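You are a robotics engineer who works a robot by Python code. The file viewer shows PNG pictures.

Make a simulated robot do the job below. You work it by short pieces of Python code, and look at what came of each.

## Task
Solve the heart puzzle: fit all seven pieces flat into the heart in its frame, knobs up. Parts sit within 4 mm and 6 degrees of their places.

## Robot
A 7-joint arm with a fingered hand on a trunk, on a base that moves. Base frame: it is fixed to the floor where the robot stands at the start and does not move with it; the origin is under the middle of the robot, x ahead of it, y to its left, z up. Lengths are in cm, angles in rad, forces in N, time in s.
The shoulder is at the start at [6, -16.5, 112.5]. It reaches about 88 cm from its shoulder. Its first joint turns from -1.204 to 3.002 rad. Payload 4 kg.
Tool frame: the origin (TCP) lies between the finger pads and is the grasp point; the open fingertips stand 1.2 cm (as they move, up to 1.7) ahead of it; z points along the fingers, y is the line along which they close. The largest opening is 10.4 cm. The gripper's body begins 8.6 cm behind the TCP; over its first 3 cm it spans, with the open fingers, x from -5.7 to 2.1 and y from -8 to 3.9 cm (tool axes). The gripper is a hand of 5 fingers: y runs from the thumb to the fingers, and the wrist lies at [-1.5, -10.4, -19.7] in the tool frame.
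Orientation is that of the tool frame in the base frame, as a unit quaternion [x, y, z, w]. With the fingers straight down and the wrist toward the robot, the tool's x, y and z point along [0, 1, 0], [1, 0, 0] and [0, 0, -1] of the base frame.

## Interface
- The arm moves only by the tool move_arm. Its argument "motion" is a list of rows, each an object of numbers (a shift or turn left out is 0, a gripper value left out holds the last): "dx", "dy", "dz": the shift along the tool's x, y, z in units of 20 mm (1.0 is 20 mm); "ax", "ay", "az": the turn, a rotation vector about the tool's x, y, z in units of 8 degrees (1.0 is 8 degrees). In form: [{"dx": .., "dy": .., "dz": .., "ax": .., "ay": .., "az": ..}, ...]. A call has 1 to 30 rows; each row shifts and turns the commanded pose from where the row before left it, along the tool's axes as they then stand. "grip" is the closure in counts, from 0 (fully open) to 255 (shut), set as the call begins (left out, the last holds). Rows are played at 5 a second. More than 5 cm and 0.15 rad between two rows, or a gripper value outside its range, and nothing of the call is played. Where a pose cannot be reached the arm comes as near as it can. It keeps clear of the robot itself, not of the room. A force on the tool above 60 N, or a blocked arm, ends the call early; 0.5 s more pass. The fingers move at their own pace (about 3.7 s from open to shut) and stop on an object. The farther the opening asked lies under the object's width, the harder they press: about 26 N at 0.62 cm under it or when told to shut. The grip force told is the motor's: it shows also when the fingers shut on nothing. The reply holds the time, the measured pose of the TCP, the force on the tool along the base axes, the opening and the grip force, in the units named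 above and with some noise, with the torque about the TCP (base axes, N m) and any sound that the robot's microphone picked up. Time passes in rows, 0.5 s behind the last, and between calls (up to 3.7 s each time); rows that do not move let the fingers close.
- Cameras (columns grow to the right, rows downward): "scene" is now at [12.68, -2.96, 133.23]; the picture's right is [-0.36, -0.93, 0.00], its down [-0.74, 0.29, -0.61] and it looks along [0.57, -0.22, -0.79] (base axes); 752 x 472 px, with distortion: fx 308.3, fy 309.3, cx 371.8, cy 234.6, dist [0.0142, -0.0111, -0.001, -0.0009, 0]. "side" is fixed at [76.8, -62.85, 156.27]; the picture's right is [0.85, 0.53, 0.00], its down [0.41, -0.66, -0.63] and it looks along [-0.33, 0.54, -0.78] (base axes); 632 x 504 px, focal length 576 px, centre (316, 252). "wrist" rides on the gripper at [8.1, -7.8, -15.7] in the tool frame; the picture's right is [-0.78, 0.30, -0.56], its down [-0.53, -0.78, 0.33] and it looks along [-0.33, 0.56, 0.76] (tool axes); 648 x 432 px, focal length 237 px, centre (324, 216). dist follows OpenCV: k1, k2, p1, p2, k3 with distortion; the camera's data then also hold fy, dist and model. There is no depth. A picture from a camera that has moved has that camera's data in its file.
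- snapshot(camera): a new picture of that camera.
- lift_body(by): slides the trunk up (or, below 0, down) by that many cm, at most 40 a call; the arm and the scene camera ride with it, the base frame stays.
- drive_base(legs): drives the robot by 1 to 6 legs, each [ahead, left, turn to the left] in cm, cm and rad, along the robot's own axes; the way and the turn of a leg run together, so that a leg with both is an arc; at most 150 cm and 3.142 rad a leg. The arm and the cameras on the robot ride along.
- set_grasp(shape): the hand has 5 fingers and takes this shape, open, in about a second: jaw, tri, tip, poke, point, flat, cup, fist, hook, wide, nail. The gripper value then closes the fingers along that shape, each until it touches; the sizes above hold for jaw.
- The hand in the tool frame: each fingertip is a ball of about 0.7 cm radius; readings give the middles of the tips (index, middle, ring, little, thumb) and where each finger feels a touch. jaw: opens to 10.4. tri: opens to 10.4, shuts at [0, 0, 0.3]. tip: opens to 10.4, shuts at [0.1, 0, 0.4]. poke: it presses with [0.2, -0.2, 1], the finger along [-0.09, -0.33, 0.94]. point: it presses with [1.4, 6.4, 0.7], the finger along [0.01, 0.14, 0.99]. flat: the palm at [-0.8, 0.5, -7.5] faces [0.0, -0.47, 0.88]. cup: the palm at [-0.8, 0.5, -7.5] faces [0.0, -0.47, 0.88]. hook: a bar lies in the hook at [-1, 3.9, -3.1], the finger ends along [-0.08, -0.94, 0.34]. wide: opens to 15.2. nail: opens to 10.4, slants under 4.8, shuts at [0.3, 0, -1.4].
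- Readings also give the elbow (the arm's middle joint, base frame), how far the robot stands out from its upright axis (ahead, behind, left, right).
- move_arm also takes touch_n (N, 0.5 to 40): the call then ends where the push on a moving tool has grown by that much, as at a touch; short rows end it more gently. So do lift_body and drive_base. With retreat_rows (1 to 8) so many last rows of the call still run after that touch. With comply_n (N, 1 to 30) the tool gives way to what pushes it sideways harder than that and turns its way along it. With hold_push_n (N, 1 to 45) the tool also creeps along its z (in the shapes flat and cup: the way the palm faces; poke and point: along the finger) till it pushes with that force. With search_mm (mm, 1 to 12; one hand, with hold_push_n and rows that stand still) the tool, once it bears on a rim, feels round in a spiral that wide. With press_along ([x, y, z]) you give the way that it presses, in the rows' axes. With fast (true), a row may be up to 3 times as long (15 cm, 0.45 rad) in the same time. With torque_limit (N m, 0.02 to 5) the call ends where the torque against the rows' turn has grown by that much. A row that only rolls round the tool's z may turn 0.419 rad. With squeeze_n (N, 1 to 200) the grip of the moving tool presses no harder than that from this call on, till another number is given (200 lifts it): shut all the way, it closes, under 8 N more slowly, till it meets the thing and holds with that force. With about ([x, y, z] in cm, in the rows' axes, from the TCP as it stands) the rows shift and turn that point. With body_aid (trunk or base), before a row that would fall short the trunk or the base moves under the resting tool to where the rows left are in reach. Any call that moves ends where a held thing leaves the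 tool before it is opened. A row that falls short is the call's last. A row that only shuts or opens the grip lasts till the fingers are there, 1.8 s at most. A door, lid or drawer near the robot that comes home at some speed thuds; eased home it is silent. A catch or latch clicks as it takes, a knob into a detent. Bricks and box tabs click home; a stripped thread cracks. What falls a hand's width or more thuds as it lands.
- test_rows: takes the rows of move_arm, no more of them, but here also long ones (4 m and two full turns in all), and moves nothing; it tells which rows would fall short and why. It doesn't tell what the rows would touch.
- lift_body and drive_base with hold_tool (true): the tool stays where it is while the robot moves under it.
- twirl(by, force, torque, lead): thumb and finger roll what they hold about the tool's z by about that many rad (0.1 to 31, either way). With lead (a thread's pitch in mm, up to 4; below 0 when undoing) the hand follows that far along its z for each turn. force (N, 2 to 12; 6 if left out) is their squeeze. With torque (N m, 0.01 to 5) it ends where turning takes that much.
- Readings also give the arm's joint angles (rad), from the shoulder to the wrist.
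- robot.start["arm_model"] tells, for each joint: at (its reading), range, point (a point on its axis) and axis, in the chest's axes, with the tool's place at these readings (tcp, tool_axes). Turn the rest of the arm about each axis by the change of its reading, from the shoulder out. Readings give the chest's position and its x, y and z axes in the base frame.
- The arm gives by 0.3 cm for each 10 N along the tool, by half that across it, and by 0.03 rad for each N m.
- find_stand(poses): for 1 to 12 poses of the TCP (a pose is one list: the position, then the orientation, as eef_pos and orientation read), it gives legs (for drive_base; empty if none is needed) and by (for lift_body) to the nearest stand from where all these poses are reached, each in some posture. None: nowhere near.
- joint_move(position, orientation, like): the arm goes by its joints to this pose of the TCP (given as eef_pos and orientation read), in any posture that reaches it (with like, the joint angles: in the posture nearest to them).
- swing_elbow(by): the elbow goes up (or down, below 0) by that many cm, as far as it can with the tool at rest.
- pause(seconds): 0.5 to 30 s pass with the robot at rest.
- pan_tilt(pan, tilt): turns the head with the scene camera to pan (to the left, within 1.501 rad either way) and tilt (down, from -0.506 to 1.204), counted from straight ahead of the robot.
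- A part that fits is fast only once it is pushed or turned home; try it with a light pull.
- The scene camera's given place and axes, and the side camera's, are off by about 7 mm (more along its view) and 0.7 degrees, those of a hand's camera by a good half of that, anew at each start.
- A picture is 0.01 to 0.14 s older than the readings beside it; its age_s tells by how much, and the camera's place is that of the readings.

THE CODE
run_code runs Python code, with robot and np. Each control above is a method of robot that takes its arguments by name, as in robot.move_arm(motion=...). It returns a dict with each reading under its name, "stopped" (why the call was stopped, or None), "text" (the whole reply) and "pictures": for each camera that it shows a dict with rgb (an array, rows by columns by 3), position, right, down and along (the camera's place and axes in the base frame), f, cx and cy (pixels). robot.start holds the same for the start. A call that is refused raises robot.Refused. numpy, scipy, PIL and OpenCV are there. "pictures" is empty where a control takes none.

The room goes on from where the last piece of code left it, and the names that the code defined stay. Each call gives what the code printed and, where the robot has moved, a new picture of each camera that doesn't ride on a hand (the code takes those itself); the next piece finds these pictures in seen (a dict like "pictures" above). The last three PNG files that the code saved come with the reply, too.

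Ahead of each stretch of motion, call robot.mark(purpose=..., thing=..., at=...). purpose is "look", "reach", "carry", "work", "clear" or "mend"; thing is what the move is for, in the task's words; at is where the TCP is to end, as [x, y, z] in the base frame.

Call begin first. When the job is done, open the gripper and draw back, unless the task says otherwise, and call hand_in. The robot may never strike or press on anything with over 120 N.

Request:
begin()

```text
The code runs in /workdir/runs/start0.
time_s: 0.0
eef_pos: [28.42, 13.07, 105.81]
orientation: [0.708, 0.707, 0.0, -0.001]
ft_force: [0.0, 0.0, 0.2]
wrist_torque: [0.01, -0.01, 0.02]
gripper_width: 10.38
grasp_force: 0.1
shape: jaw
fingertips: [[0.6, 5.78, 0.28], [-1.09, 5.86, 0.43], [-2.72, 5.92, -0.04], [-4.28, 5.67, -1.89], [0.04, -5.86, 0.21]]
joint angles: [2.129, 0.016, -1.403, 2.213, 1.599, -1.758, 2.192]
elbow: [34.66, -15.2, 130.83]
trunk travel left (down, up): [-62.0, 29.0]
robot x, y, heading: [0.06, 0.22, 0.002]
stands out: [43.1, 24.0, 24.0, 24.0]
chest position: [0.18, -0.09, 112.48]
chest axes: [[1.0, 0.0, -0.0019], [0.0, 1.0, 0.0006], [0.0019, -0.0006, 1.0]]
head pan, tilt: [-0.37, 0.915]
at 0 s; pictures: scene, side
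```

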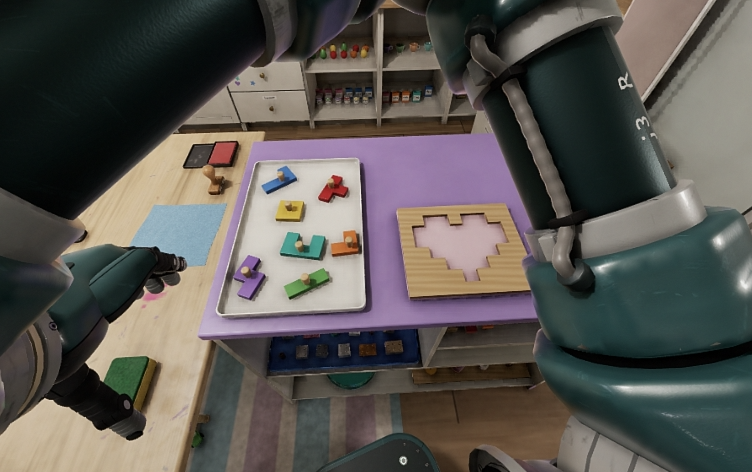

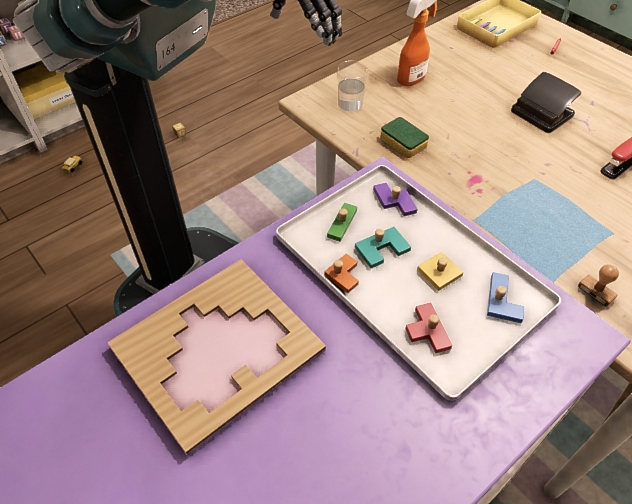

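```python
import cv2, json
from PIL import Image
print(robot.start.keys())
for k,v in robot.start.items():
    if k not in('pictures','text'): print(k,v)
for c,p in robot.start['pictures'].items():
    print(c,{k:(v if k!='rgb' else v.shape) for k,v in p.items()})
def save(img,name,box=None,s=1):
    a=np.asarray(img)
    if box: a=a[box[1]:box[3],box[0]:box[2]]
    a=cv2.resize(a,None,fx=s,fy=s,interpolation=cv2.INTER_CUBIC)
    Image.fromarray(a.astype(np.uint8)).save(name)
P=robot.start['pictures']
save(P['side']['rgb'],'a.png',(300,160,560,380),5)
save(P['side']['rgb'],'b.png',(95,245,340,465),5)
save(P['scene']['rgb'],'c.png',(200,140,545,340),4)
```

```text
dict_keys(['stopped', 'text', 'time_s', 'eef_pos', 'orientation', 'ft_force', 'wrist_torque', 'gripper_width', 'grasp_force', 'shape', 'fingertips', 'joint angles', 'elbow', 'trunk travel left (down, up)', 'robot x, y, heading', 'stands out', 'chest position', 'chest axes', 'head pan, tilt', 'pictures', 'arm_model'])
stopped None
time_s 0.0
eef_pos [28.42, 13.07, 105.81]
orientation [0.708, 0.707, 0.0, -0.001]
ft_force [0.0, 0.0, 0.2]
wrist_torque [0.01, -0.01, 0.02]
gripper_width 10.38
grasp_force 0.1
shape jaw
fingertips [[0.6, 5.78, 0.28], [-1.09, 5.86, 0.43], [-2.72, 5.92, -0.04], [-4.28, 5.67, -1.89], [0.04, -5.86, 0.21]]
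joint angles [2.129, 0.016, -1.403, 2.213, 1.599, -1.758, 2.192]
elbow [34.66, -15.2, 130.83]
trunk travel left (down, up) [-62.0, 29.0]
robot x, y, heading [0.06, 0.22, 0.002]
stands out [43.1, 24.0, 24.0, 24.0]
chest position [0.18, -0.09, 112.48]
chest axes [[1.0, 0.0, -0.0019], [0.0, 1.0, 0.0006], [0.0019, -0.0006, 1.0]]
head pan, tilt [-0.37, 0.915]
arm_model {'at': [2.12913, 0.01623, -1.40272, 2.2129, 1.59959, -1.75702, 2.19178], 'range': [[-1.15192, 2.96706], [-0.40143, 2.56563], [-2.56563, 2.56563], [0.03491, 2.51327], [-2.86234, 2.86234], [-2.00713, 2.00713], [-3.00197, 3.00197]], 'point': [[5.79, -9.43, 0.01], [5.79, -16.43, 0.01], [14.42, -16.59, 5.43], [34.43, -14.99, 18.38], [29.89, -5.66, 17.37], [17.53, 11.73, 13.06], [20.86, 11.73, 8.67]], 'axis': [[0.0, -1.0, 0.0006], [0.5314, -0.0005, -0.8471], [0.847, -0.0158, 0.5314], [-0.5262, -0.1667, 0.8339], [-0.5676, 0.799, -0.1985], [0.648, 0.5823, 0.4909], [0.6041, -0.0005, -0.7969]], 'slides': [False, False, False, False, False, False, False], 'tcp': [28.04, 13.22, -6.64], 'tool_axes': [[-0.0001, 1.0, -0.0007], [1.0, 0.0001, 0.0029], [0.0029, -0.0007, -1.0]]}
scene {'position': array([ 12.68,  -2.96, 133.23]), 'right': array([-3.614e-01, -9.324e-01,  1.000e-04]), 'down': array([-0.7401,  0.2868, -0.6082]), 'along': array([ 0.5671, -0.2199, -0.7938]), 'f': 308.3, 'cx': 371.8, 'cy': 234.6, 'fy': 309.3, 'dist': array([ 0.0142, -0.0111, -0.001 , -0.0009,  0.    ]), 'model': 'radial', 'age_s': 0.017, 'rgb': (472, 752, 3)}
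wrist {'position': array([ 20.66,  21.34, 121.52]), 'right': array([ 0.2954, -0.7774,  0.5553]), 'down': array([-0.7779, -0.5332, -0.3325]), 'along': array([ 0.5546, -0.3337, -0.7622]), 'f': 236.6, 'cx': 324.0, 'cy': 216.0, 'age_s': 0.033, 'rgb': (432, 648, 3)}
side {'position': array([ 76.8 , -62.85, 156.27]), 'right': array([0.851 , 0.5252, 0.    ]), 'down': array([ 0.4074, -0.6602, -0.631 ]), 'along': array([-0.3314,  0.537 , -0.7758]), 'f': 575.8, 'cx': 316.0, 'cy': 252.0, 'age_s': 0.062, 'rgb': (504, 632, 3)}
at 0 s; pictures: a.png, b.png, c.png
```

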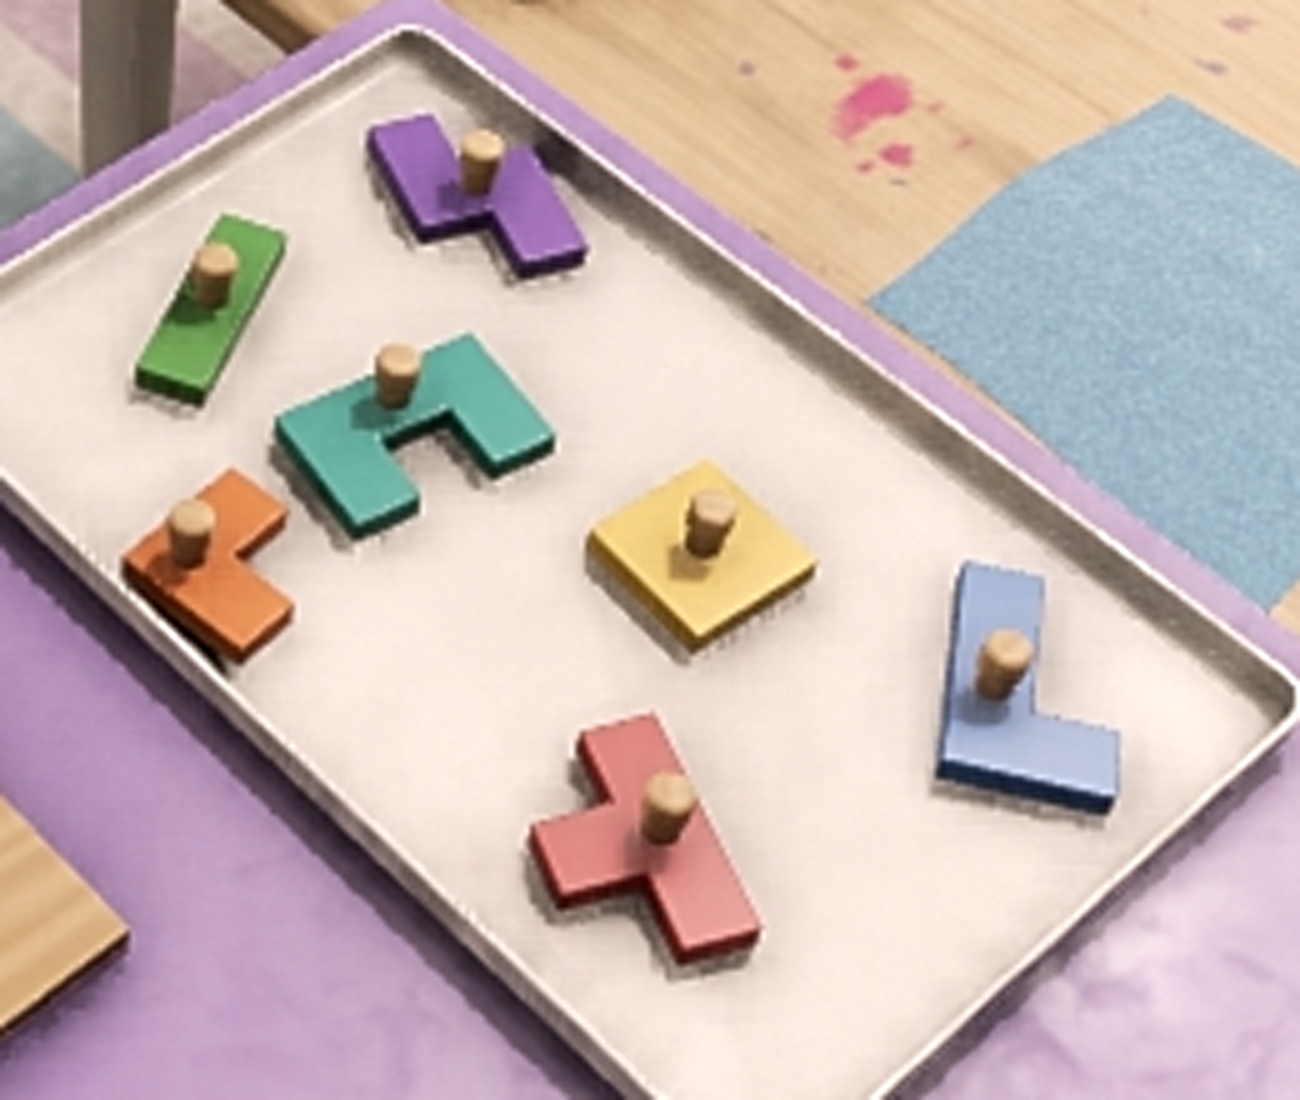

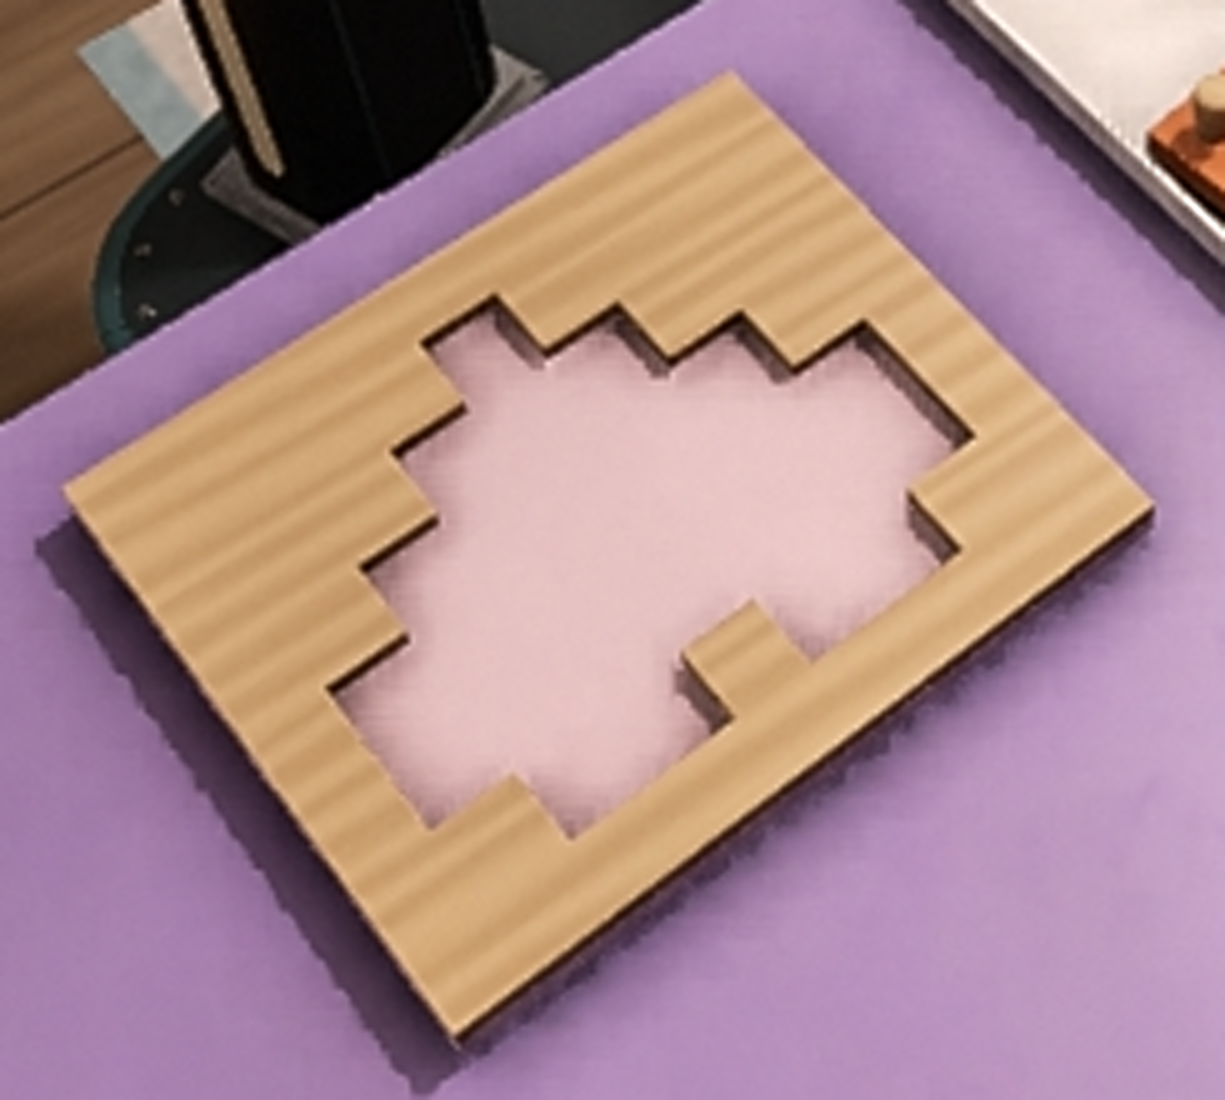

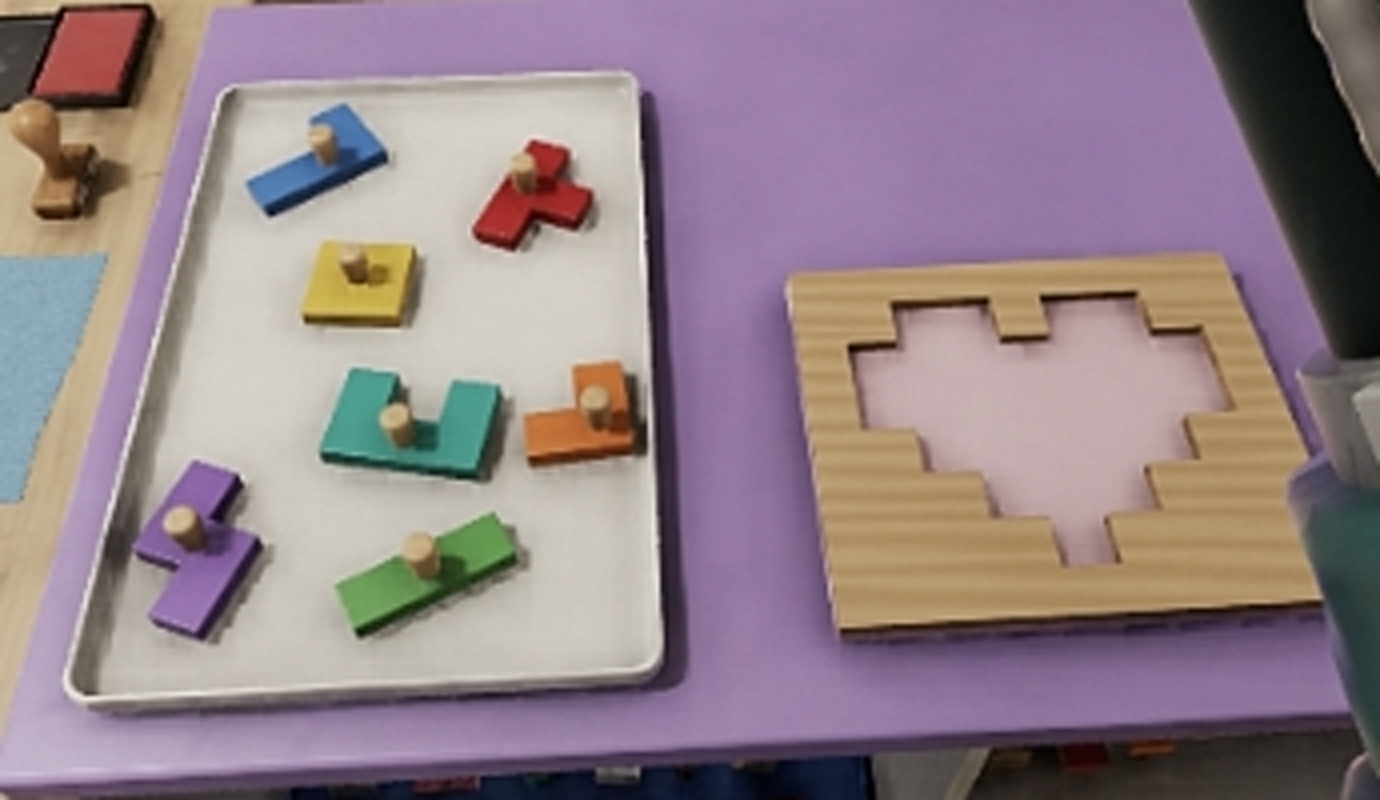

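```python
from scipy.spatial.transform import Rotation as Rot
from scipy.optimize import least_squares
def snap(c,n=1):
    ims=[]
    for i in range(n):
        r=robot.snapshot(camera=c); p=r['pictures'][c]; ims.append(p['rgb'].astype(np.float32))
    p=dict(p); p['rgb']=np.mean(ims,0); p['r']={k:v for k,v in r.items() if k!='pictures'}
    return p
S0={c:snap(c,8) for c in('scene','side','wrist')}
print(S0['wrist']['r'])
def camR(p):
    R=np.array([p['right'],p['down'],p['along']],float)
    U,_,Vt=np.linalg.svd(R); return U@Vt
def proj(p,X):
    X=np.atleast_2d(X); c=(X-p['position'])@camR(p).T
    x=c[:,0]/c[:,2]; y=c[:,1]/c[:,2]
    if 'dist' in p:
        k1,k2,p1,p2,k3=p['dist']; r2=x*x+y*y; k=1+k1*r2+k2*r2**2+k3*r2**3
        x,y=x*k+2*p1*x*y+p2*(r2+2*x*x), y*k+p1*(r2+2*y*y)+2*p2*x*y
    return np.c_[p['f']*x+p['cx'],p.get('fy',p['f'])*y+p['cy']]
def ray(p,uv):
    uv=np.atleast_2d(np.array(uv,float))
    K=np.array([[p['f'],0,p['cx']],[0,p.get('fy',p['f']),p['cy']],[0,0,1]])
    xy=cv2.undistortPoints(uv.reshape(-1,1,2),K,np.array(p.get('dist',np.zeros(5)))).reshape(-1,2)
    d=np.c_[xy,np.ones(len(xy))]@camR(p); return d/np.linalg.norm(d,axis=1)[:,None]
def onz(p,uv,z):
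    d=ray(p,uv); t=(z-p['position'][2])/d[:,2]; return p['position']+d*t[:,None]
def tri(obs):
    A=np.zeros((3,3));b=np.zeros(3)
    for p,uv in obs:
        d=ray(p,uv)[0];M=np.eye(3)-np.outer(d,d);A+=M;b+=M@p['position']
    X=np.linalg.solve(A,b)
    return X,[np.round(proj(p,X)[0]-uv,1) for p,uv in obs]
sa=lambda x,y:np.array([300+(x+.5)/5-.5,160+(y+.5)/5-.5])
sb=lambda x,y:np.array([95+(x+.5)/5-.5,245+(y+.5)/5-.5])
sc=lambda x,y:np.array([200+(x+.5)/4-.5,140+(y+.5)/4-.5])
pairs={'fr_nl':(sb(731,69),sc(839,631)),'fr_fl':(sb(1155,505),sc(790,275)),'fr_fr':(sb(456,1037),sc(1220,254)),
'tipL':(sb(496,293),sc(1062,566)),'tipR':(sb(421,344),sc(1119,563)),
'purple':(sa(482,146),sc(181,521)),'green':(sa(214,259),sc(420,548)),'teal':(sa(397,361),sc(395,416)),'orange':(sa(190,517),sc(595,398)),'yellow':(sa(712,507),sc(352,256)),'red':(sa(671,792),sc(523,164)),'blue':(sa(1007,650),sc(320,134))}
for k,(a,b) in pairs.items():
    print(k,*tri([(S0['side'],a),(S0['scene'],b)]))
save(S0['wrist']['rgb'],'a.png',None,2)
save(S0['side']['rgb'],'b.png',(300,160,560,380),5)
```

```text
{'stopped': None, 'text': 'taken', 'taken': ''}
fr_nl [ 34.27492747 -18.53139221  80.62448024] [array([-1.8,  0.4]), array([-1.6, -0.6])]
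fr_fl [ 55.14503173 -25.4238365   80.92285362] [array([-1.4,  0.5]), array([-0.9, -0.3])]
fr_fr [ 47.58856977 -48.87455693  81.12414964] [array([-3.4,  0.5]), array([-2. , -0.4])]
tipL [ 33.40634647 -29.83771438  80.86570947] [array([-2.3,  0.3]), array([-1.9, -0.6])]
tipR [ 32.58563856 -32.50980156  80.78956378] [array([-2.4,  0.3]), array([-1.9, -0.6])]
purple [49.83900426  8.53682816 82.38633183] [array([ 0.1, -0.1]), array([0.1, 0. ])]
green [44.34761234 -1.61543711 82.44972665] [array([-0.5,  0.3]), array([-0.5, -0.2])]
teal [52.09954895 -2.355055   82.51225252] [array([ 0.2, -0.2]), array([0.2, 0.1])]
orange [ 49.51313258 -12.05319545  82.63943393] [array([-0.3,  0.1]), array([-0.2, -0.1])]
yellow [63.78594355 -2.60204488 82.5374132 ] [array([ 0.2, -0.1]), array([0.1, 0.1])]
red [ 67.22976536 -13.5802397   82.82258989] [array([ 0.1, -0.1]), array([0.1, 0. ])]
blue [74.05868475 -3.0011531  82.74605724] [array([ 1. , -0.7]), array([0.7, 0.4])]
at 0 s; pictures: a.png, b.png
```

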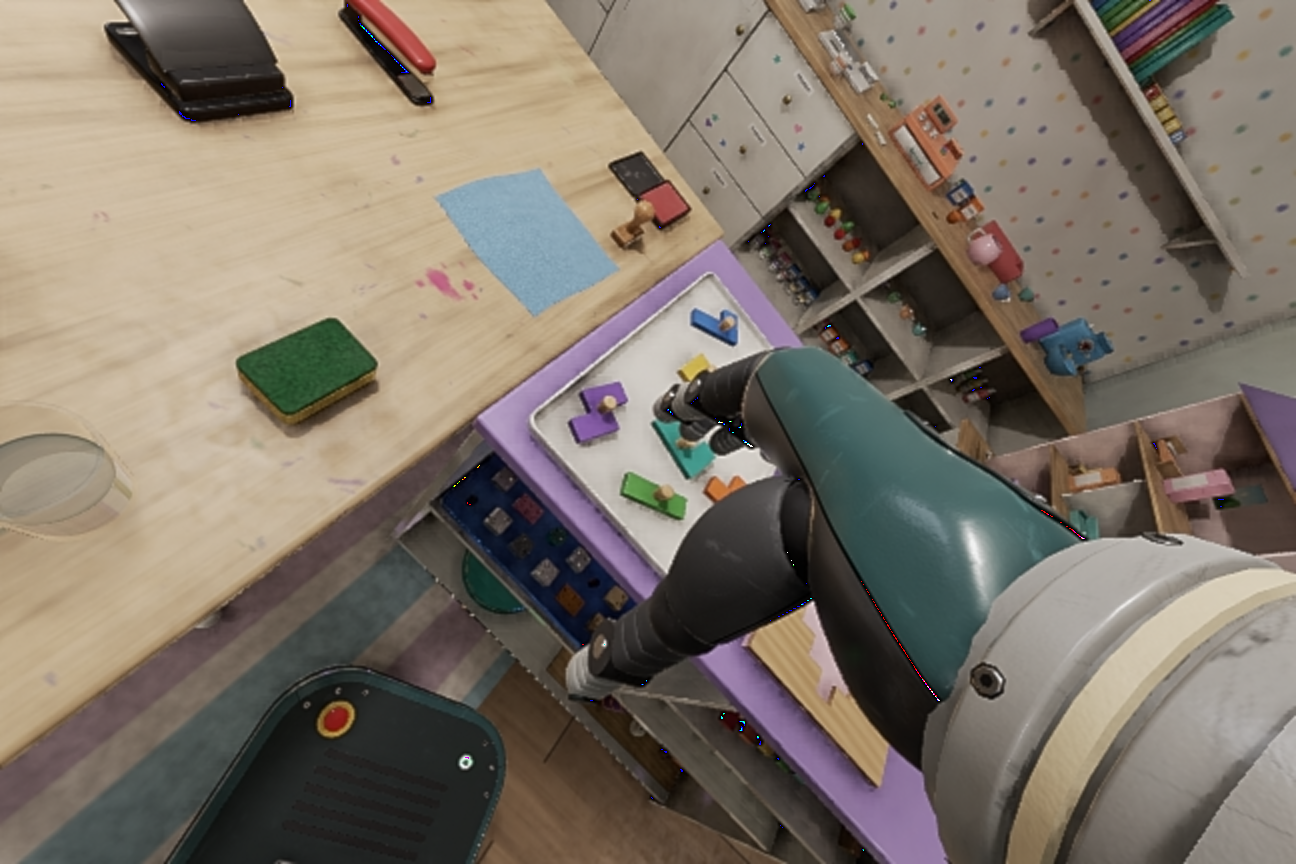

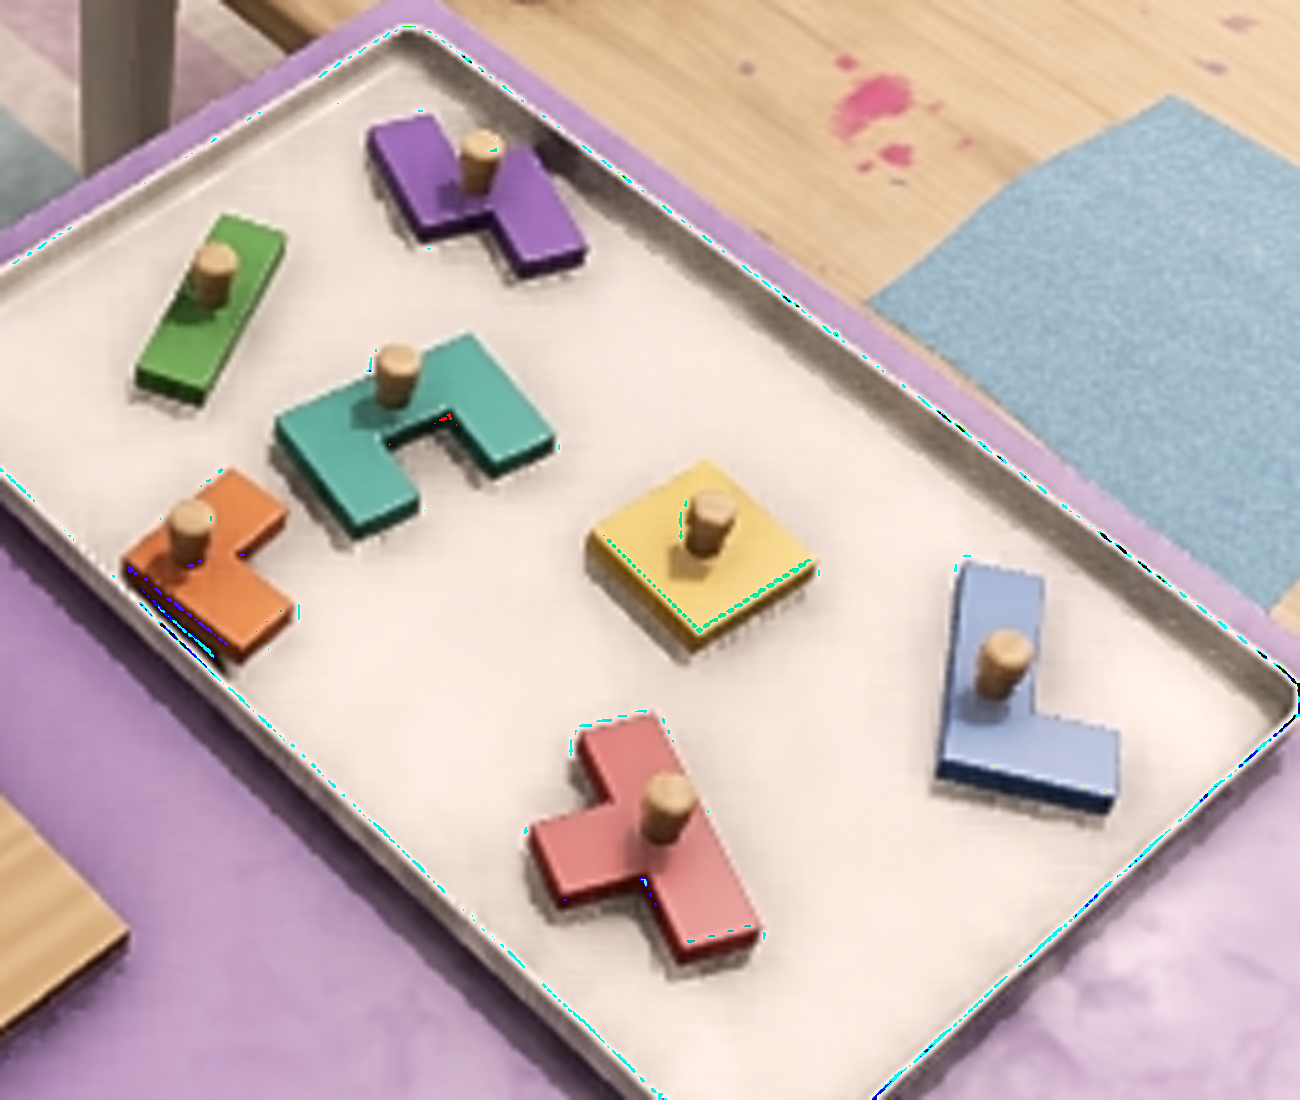

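```python
def save(img,name,box=None,s=1):
    a=np.asarray(img)
    if box: a=a[box[1]:box[3],box[0]:box[2]]
    a=cv2.resize(a,None,fx=s,fy=s,interpolation=cv2.INTER_CUBIC)
    Image.fromarray(np.clip(a,0,255).astype(np.uint8)).save(name)
def topdown(p,z,xr,yr,res=20,grid=5):
    # image up = +x, image right = -y
    xs=np.arange(xr[1],xr[0],-1/res); ys=np.arange(yr[1],yr[0],-1/res)
    X,Y=np.meshgrid(xs,ys,indexing='ij')
    uv=proj(p,np.c_[X.ravel(),Y.ravel(),np.full(X.size,z)]).reshape(*X.shape,2).astype(np.float32)
    im=np.clip(cv2.remap(p['rgb'].astype(np.float32),uv[...,0],uv[...,1],cv2.INTER_CUBIC),0,255).astype(np.uint8)
    if grid:
        for x in np.arange(np.ceil(xr[0]/grid)*grid,xr[1],grid):
            for y in np.arange(np.ceil(yr[0]/grid)*grid,yr[1],grid):
                cv2.drawMarker(im,(int((yr[1]-y)*res),int((xr[1]-x)*res)),(0,0,0),0,5,1)
            cv2.putText(im,'%g'%x,(2,int((xr[1]-x)*res)+4),0,.45,(0,0,0),1)
        for y in np.arange(np.ceil(yr[0]/grid)*grid,yr[1],grid): cv2.putText(im,'%g'%y,(int((yr[1]-y)*res)-10,12),0,.45,(0,0,0),1)
    return im
save(topdown(S0['side'],80.8,(22,84),(-53,18),18),'a.png')
save(topdown(S0['scene'],80.8,(22,84),(-53,18),18),'b.png')
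```

```text
at 0 s; pictures: a.png, b.png
```

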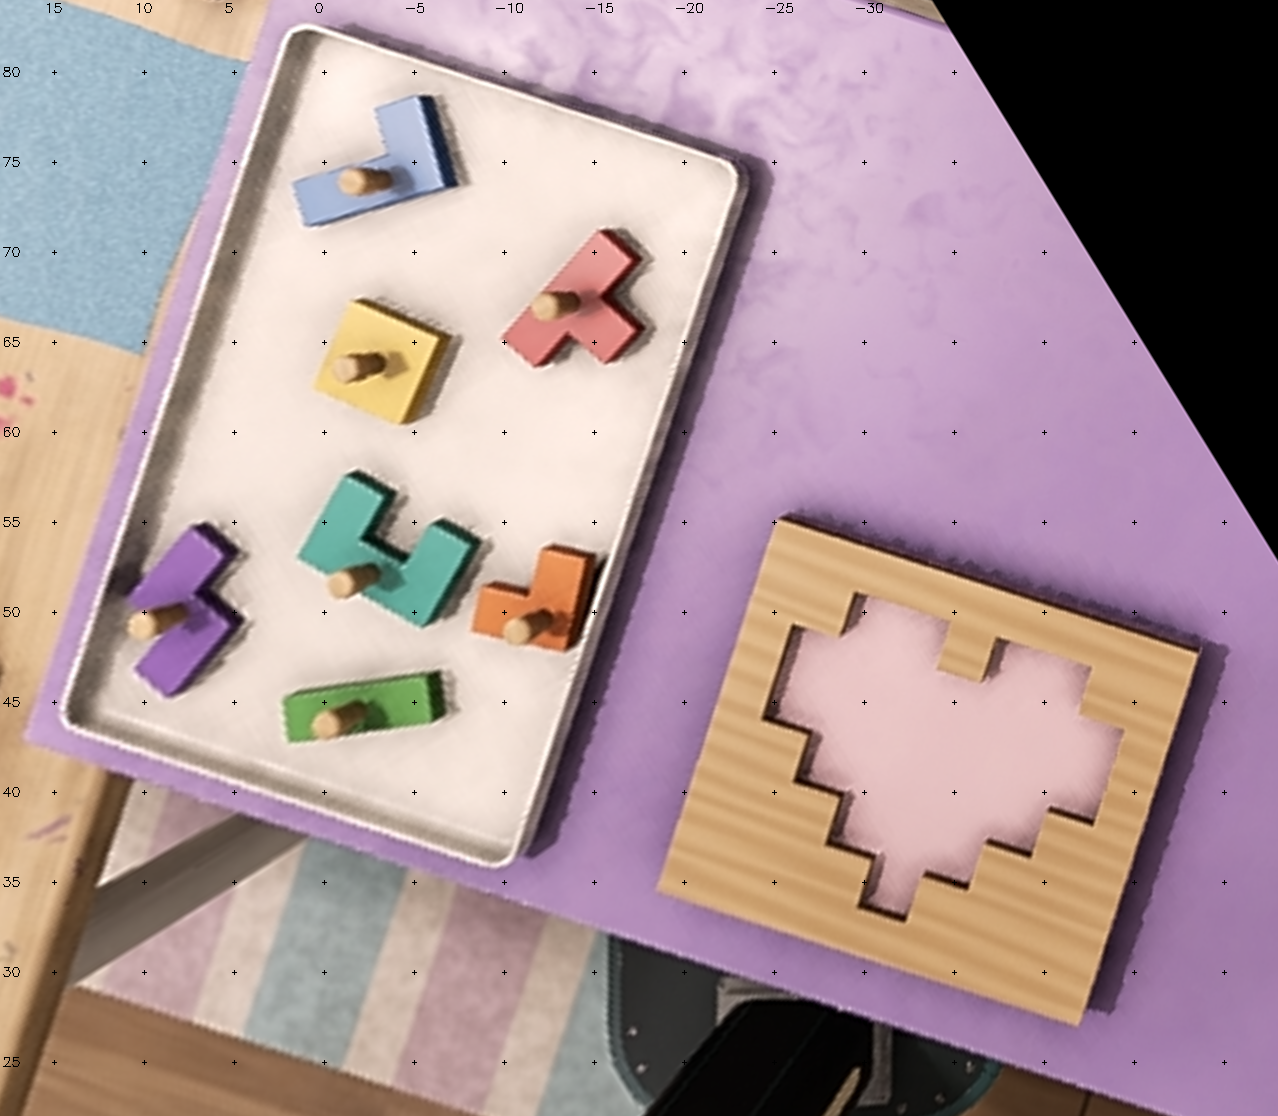

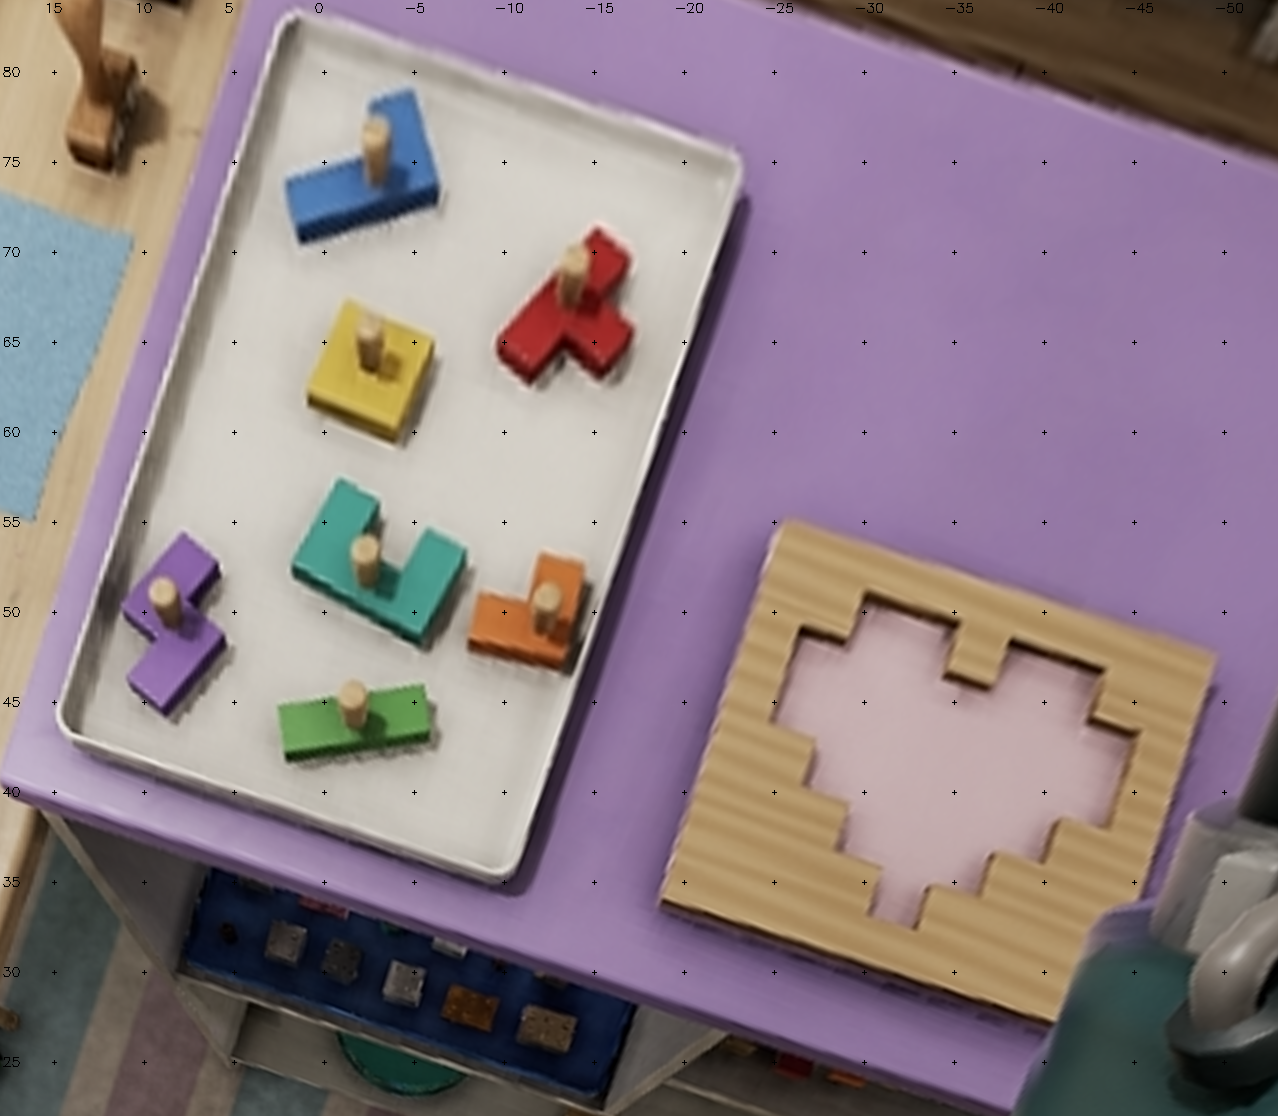

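```python
# 2D coords: u=-y, v=x
CELLS={'blue':[(-1,0),(0,0),(1,0),(1,1)],'red':[(-1,0),(0,0),(1,0),(0,-1)],'yellow':[(-.5,-.5),(.5,-.5),(-.5,.5),(.5,.5)],
'teal':[(-1,0),(0,0),(1,0),(-1,1),(1,1)],'orange':[(0,0),(-1,0),(0,1)],'green':[(-1,0),(0,0),(1,0)],'purple':[(0,.5),(1,.5),(0,-.5),(-1,-.5)]}
ANG0={'blue':15,'red':48,'yellow':-22,'teal':-30,'orange':-11,'green':7,'purple':50}
HEART=[(c,r) for r,cs in enumerate([[0],[-1,0,1],range(-2,3),range(-3,4),range(-3,4),[-2,-1,1,2]]) for c in cs]
HEART=[(c,r-3) for c,r in HEART]
def R2(a): return np.array([[np.cos(a),-np.sin(a)],[np.sin(a),np.cos(a)]])
wrap=lambda a:(a+180)%360-180
pl={}
for n,cs in CELLS.items():
    d={}
    for k in range(4):
        c=np.array(cs)@R2(k*np.pi/2).T
        for h in HEART:
            o=np.array(h)-c[0]; s=frozenset(tuple(int(round(t)) for t in q) for q in c+o)
            if s<=set(HEART):
                turn=wrap(-18+90*k-ANG0[n])
                if s not in d or abs(turn)<abs(d[s][2]): d[s]=(k,tuple(np.round(o,1)),turn)
    pl[n]=d
sols=[]
def rec(free,left,cur):
    if not left: sols.append(dict(cur)); return
    h=min(free)
    for n in left:
        for s,v in pl[n].items():
            if h in s and s<=free: rec(free-s,[m for m in left if m!=n],cur+[(n,(s,)+v)])
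rec(frozenset(HEART),list(CELLS),[])
print(len(sols))
sols.sort(key=lambda s:sum(abs(v[3]) for v in s.values()))
for i,s in enumerate(sols[:14]):
    ks=np.array([v[2] for v in s.values()]); D=np.linalg.norm(ks[:,None]-ks,axis=2)+np.eye(7)*9
    print(i,{n:(v[1],v[3]) for n,v in s.items()},'min knob dist',np.round(np.sort(D.min(1)),2))
    for r in range(2,-4,-1):
        print('   '+' '.join(next(((n[0].upper() if (c,r)==v[2] else n[0]) for n,v in s.items() if (c,r) in v[0]),'.') for c in range(-3,4)))
```

```text
1
0 {'green': (0, -25), 'orange': (0, -7), 'blue': (0, -33), 'red': (0, -66), 'teal': (0, 12), 'yellow': (0, 4), 'purple': (1, 22)} min knob dist [1.   1.   1.41 1.41 1.8  1.8  2.  ]
   . o t . t p .
   o O t T t p p
   g G g b y y p
   . b B b y y .
   . . r R r . .
   . . . r . . .
at 0 s; pictures: none, as the robot has not moved
```

```python
from scipy.ndimage import map_coordinates, gaussian_filter1d
def outline(cells):
    E=set()
    for c,r in cells:
        q=[(c-.5,r-.5),(c+.5,r-.5),(c+.5,r+.5),(c-.5,r+.5)]
        for i in range(4):
            a,b=q[i],q[(i+1)%4]
            if (b,a) in E: E.remove((b,a))
            else: E.add((a,b))
    nx=dict(E); a=min(nx); L=[a]
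    while nx[L[-1]]!=a: L.append(nx[L[-1]])
    L=np.array(L,float); d0=L-np.roll(L,1,0); d1=np.roll(L,-1,0)-L
    k=np.abs(d0-d1).sum(1)>0
    nrm=lambda d:np.c_[d[:,1],-d[:,0]]
    return L[k],(nrm(d0)+nrm(d1))[k]      # ccw corners, outward offsets
OUT={n:outline(c) for n,c in CELLS.items()}; OUT['heart']=outline(HEART)
NAMES=list(CELLS)
# poses: x,y,angle (deg) of the local u axis from -y
def place(pts,pose,z):
    w=pts@R2(np.radians(pose[2]-90)).T+pose[:2]; return np.c_[w,np.full(len(w),z)]
M={'pitch':[2.7],'gp':[.1],'gf':[.05],'zp':[80.5],'zf':[80.8],'fw':[12.3],'fh':[10.9],'th':[1.0],
 'heart':[42.3,-34.3,-18],'blue':[74.0,-3.0,15],'red':[67.2,-13.6,48],'yellow':[63.8,-2.6,-22],'teal':[52.1,-2.4,-30],'orange':[49.3,-12.2,-11],'green':[44.3,-1.6,7],'purple':[49.7,8.2,50],
 'c_side':[0]*6,'c_scene':[0]*6,'c_wrist':[0]*6}
M={k:np.array(v,float) for k,v in M.items()}
def local(n,M):
    if n=='outer': return np.array([[-1,-1],[1,-1],[1,1],[-1,1.]])*[M['fw'][0],M['fh'][0]]+[0,-.5*M['pitch'][0]]
    L,N=OUT[n]; return L*M['pitch'][0]+N*(M['gf'][0] if n=='heart' else -M['gp'][0])
def poly(n,M):
    if n in('heart','outer'): return place(local(n,M),M['heart'],M['zf'][0])
    return place(local(n,M),M[n],M['zp'][0])
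def corr(p,c):
    R=camR(p); q=dict(p); q['position']=p['position']+c[:3]@R
    Rn=Rot.from_rotvec(np.radians(c[3:])).as_matrix().T@R
    q['right'],q['down'],q['along']=Rn; return q
def overlay(p,polys,box,s,name=None,pts=None):
    a=np.clip(cv2.resize(p['rgb'][box[1]:box[3],box[0]:box[2]].astype(np.float32),None,fx=s,fy=s,interpolation=cv2.INTER_CUBIC),0,255).astype(np.uint8)
    f=lambda X:((proj(p,X)-box[:2]+.5)*s-.5)
    for X in polys: cv2.polylines(a,[np.round(f(X)*16).astype(np.int32)],True,(0,255,255),1,cv2.LINE_AA,4)
    if pts is not None:
        for u in f(pts): cv2.drawMarker(a,(int(round(u[0])),int(round(u[1]))),(255,0,255),0,9,1)
    if name: save(a,name)
    return a
# first guess from hand-picked top corners
picks={'side':{'purple':[sa(367,129),sa(430,114),sa(586,248),sa(521,265),sa(421,226)],'green':[sa(224,213),sa(288,232),sa(202,386),sa(137,367)],
'teal':[sa(275,417),sa(469,332),sa(555,436),sa(497,463),sa(358,525)],'orange':[sa(231,468),sa(288,510),sa(294,604),sa(241,650),sa(124,558)],
'yellow':[sa(706,459),sa(818,563),sa(698,638),sa(589,531)],'red':[sa(580,731),sa(653,712),sa(761,929),sa(685,948),sa(563,894),sa(531,826)],
'blue':[sa(962,561),sa(1044,575),sa(1120,733),sa(1114,797),sa(939,762)],'heart':[sb(496,293),sb(421,344),sb(865,319),sb(975,436),sb(327,688),sb(431,829),sb(574,839),sb(961,549)],
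'outer':[sb(731,69),sb(1155,505),sb(456,1037),sb(64,489)]},
'scene':{'purple':[sc(194,460),sc(242,474),sc(260,537),sc(199,634),sc(149,617),sc(135,547)],'green':[sc(335,586),sc(495,512),sc(517,549),sc(355,628)],
'teal':[sc(352,368),sc(501,384),sc(476,470),sc(319,451)],'orange':[sc(573,365),sc(620,362),sc(634,447),sc(528,458),sc(524,412)],
'yellow':[sc(323,241),sc(416,245),sc(401,317),sc(302,313)],'red':[sc(532,140),sc(571,146),sc(592,192),sc(512,238),sc(473,230)],
'blue':[sc(247,181),sc(267,205),sc(388,150),sc(346,103)],'heart':[sc(1062,566),sc(1119,563),sc(847,345),sc(1202,325),sc(1232,410),sc(862,429),sc(891,301),sc(1137,291)],
'outer':[sc(839,631),sc(790,275),sc(1220,254)]}}
def solve(M,keys,fun,**kw):
    x0=np.concatenate([M[k] for k in keys])
    def un(x):
        N=dict(M);i=0
        for k in keys: N[k]=x[i:i+len(M[k])].copy(); i+=len(M[k])
        return N
    r=least_squares(lambda x:fun(un(x)),x0,**kw)
    try: sd=un(np.sqrt(np.diag(np.linalg.inv(r.jac.T@r.jac))))
    except Exception: sd=un(x0*0)
    return un(r.x),sd,r
def prior(M): return np.r_[M['c_side']/[.4,.4,.7,.4,.4,.4],M['c_scene']/[.4,.4,.7,.4,.4,.4],M['c_wrist']/[.25,.25,.4,.25,.25,.25]]
def f0(M):
    o=[prior(M)]
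    for c in picks:
        p=corr(S0[c],M['c_'+c])
        for n,us in picks[c].items():
            U=proj(p,poly(n,M))
            for u in us: d=U-u; o.append(d[np.argmin((d**2).sum(1))]/.4)
    return np.concatenate(o)
keys=[k for k in M if k!='th']
M,sd,r=solve(M,keys,f0)
for k in keys: print(k,M[k].round(2),sd[k].round(2))
print(np.sqrt(np.mean(r.fun[18:]**2))*.4)
ALL=NAMES+['heart','outer']
overlay(corr(S0['side'],M['c_side']),[poly(n,M) for n in ALL],(300,160,560,380),5,'a.png')
overlay(corr(S0['scene'],M['c_scene']),[poly(n,M) for n in ALL],(200,140,545,340),4,'b.png')
overlay(corr(S0['wrist'],M['c_wrist']),[poly(n,M) for n in ALL],(250,130,470,400),4,'c.png');
```

```text
pitch [2.8] [0.03]
gp [0.11] [0.01]
gf [-0.01] [0.02]
zp [79.82] [0.58]
zf [80.07] [0.57]
fw [12.45] [0.11]
fh [10.99] [0.1]
heart [ 42.2  -34.14 -17.64] [0.34 0.35 0.25]
blue [73.8 -2.  16.1] [0.47 0.45 0.42]
red [ 67.41 -13.14  48.25] [0.42 0.39 0.4 ]
yellow [ 63.77  -2.48 -23.1 ] [0.42 0.43 0.51]
teal [ 51.94  -2.24 -29.13] [0.38 0.42 0.42]
orange [ 49.02 -12.16 -12.84] [0.36 0.37 0.49]
green [44.24 -1.5   8.25] [0.37 0.42 0.45]
purple [49.65  8.51 49.59] [0.39 0.48 0.42]
c_side [-0.16 -0.21 -0.59 -0.3  -0.03 -0.16] [0.35 0.37 0.61 0.13 0.19 0.21]
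c_scene [-0.1   0.07  0.91 -0.44 -0.11 -0.01] [0.35 0.39 0.47 0.15 0.2  0.21]
c_wrist [-0.  0. -0. -0. -0. -0.] [0.25 0.25 0.4  0.25 0.25 0.25]
0.27932637592770176
at 0 s; pictures: a.png, b.png, c.png
```

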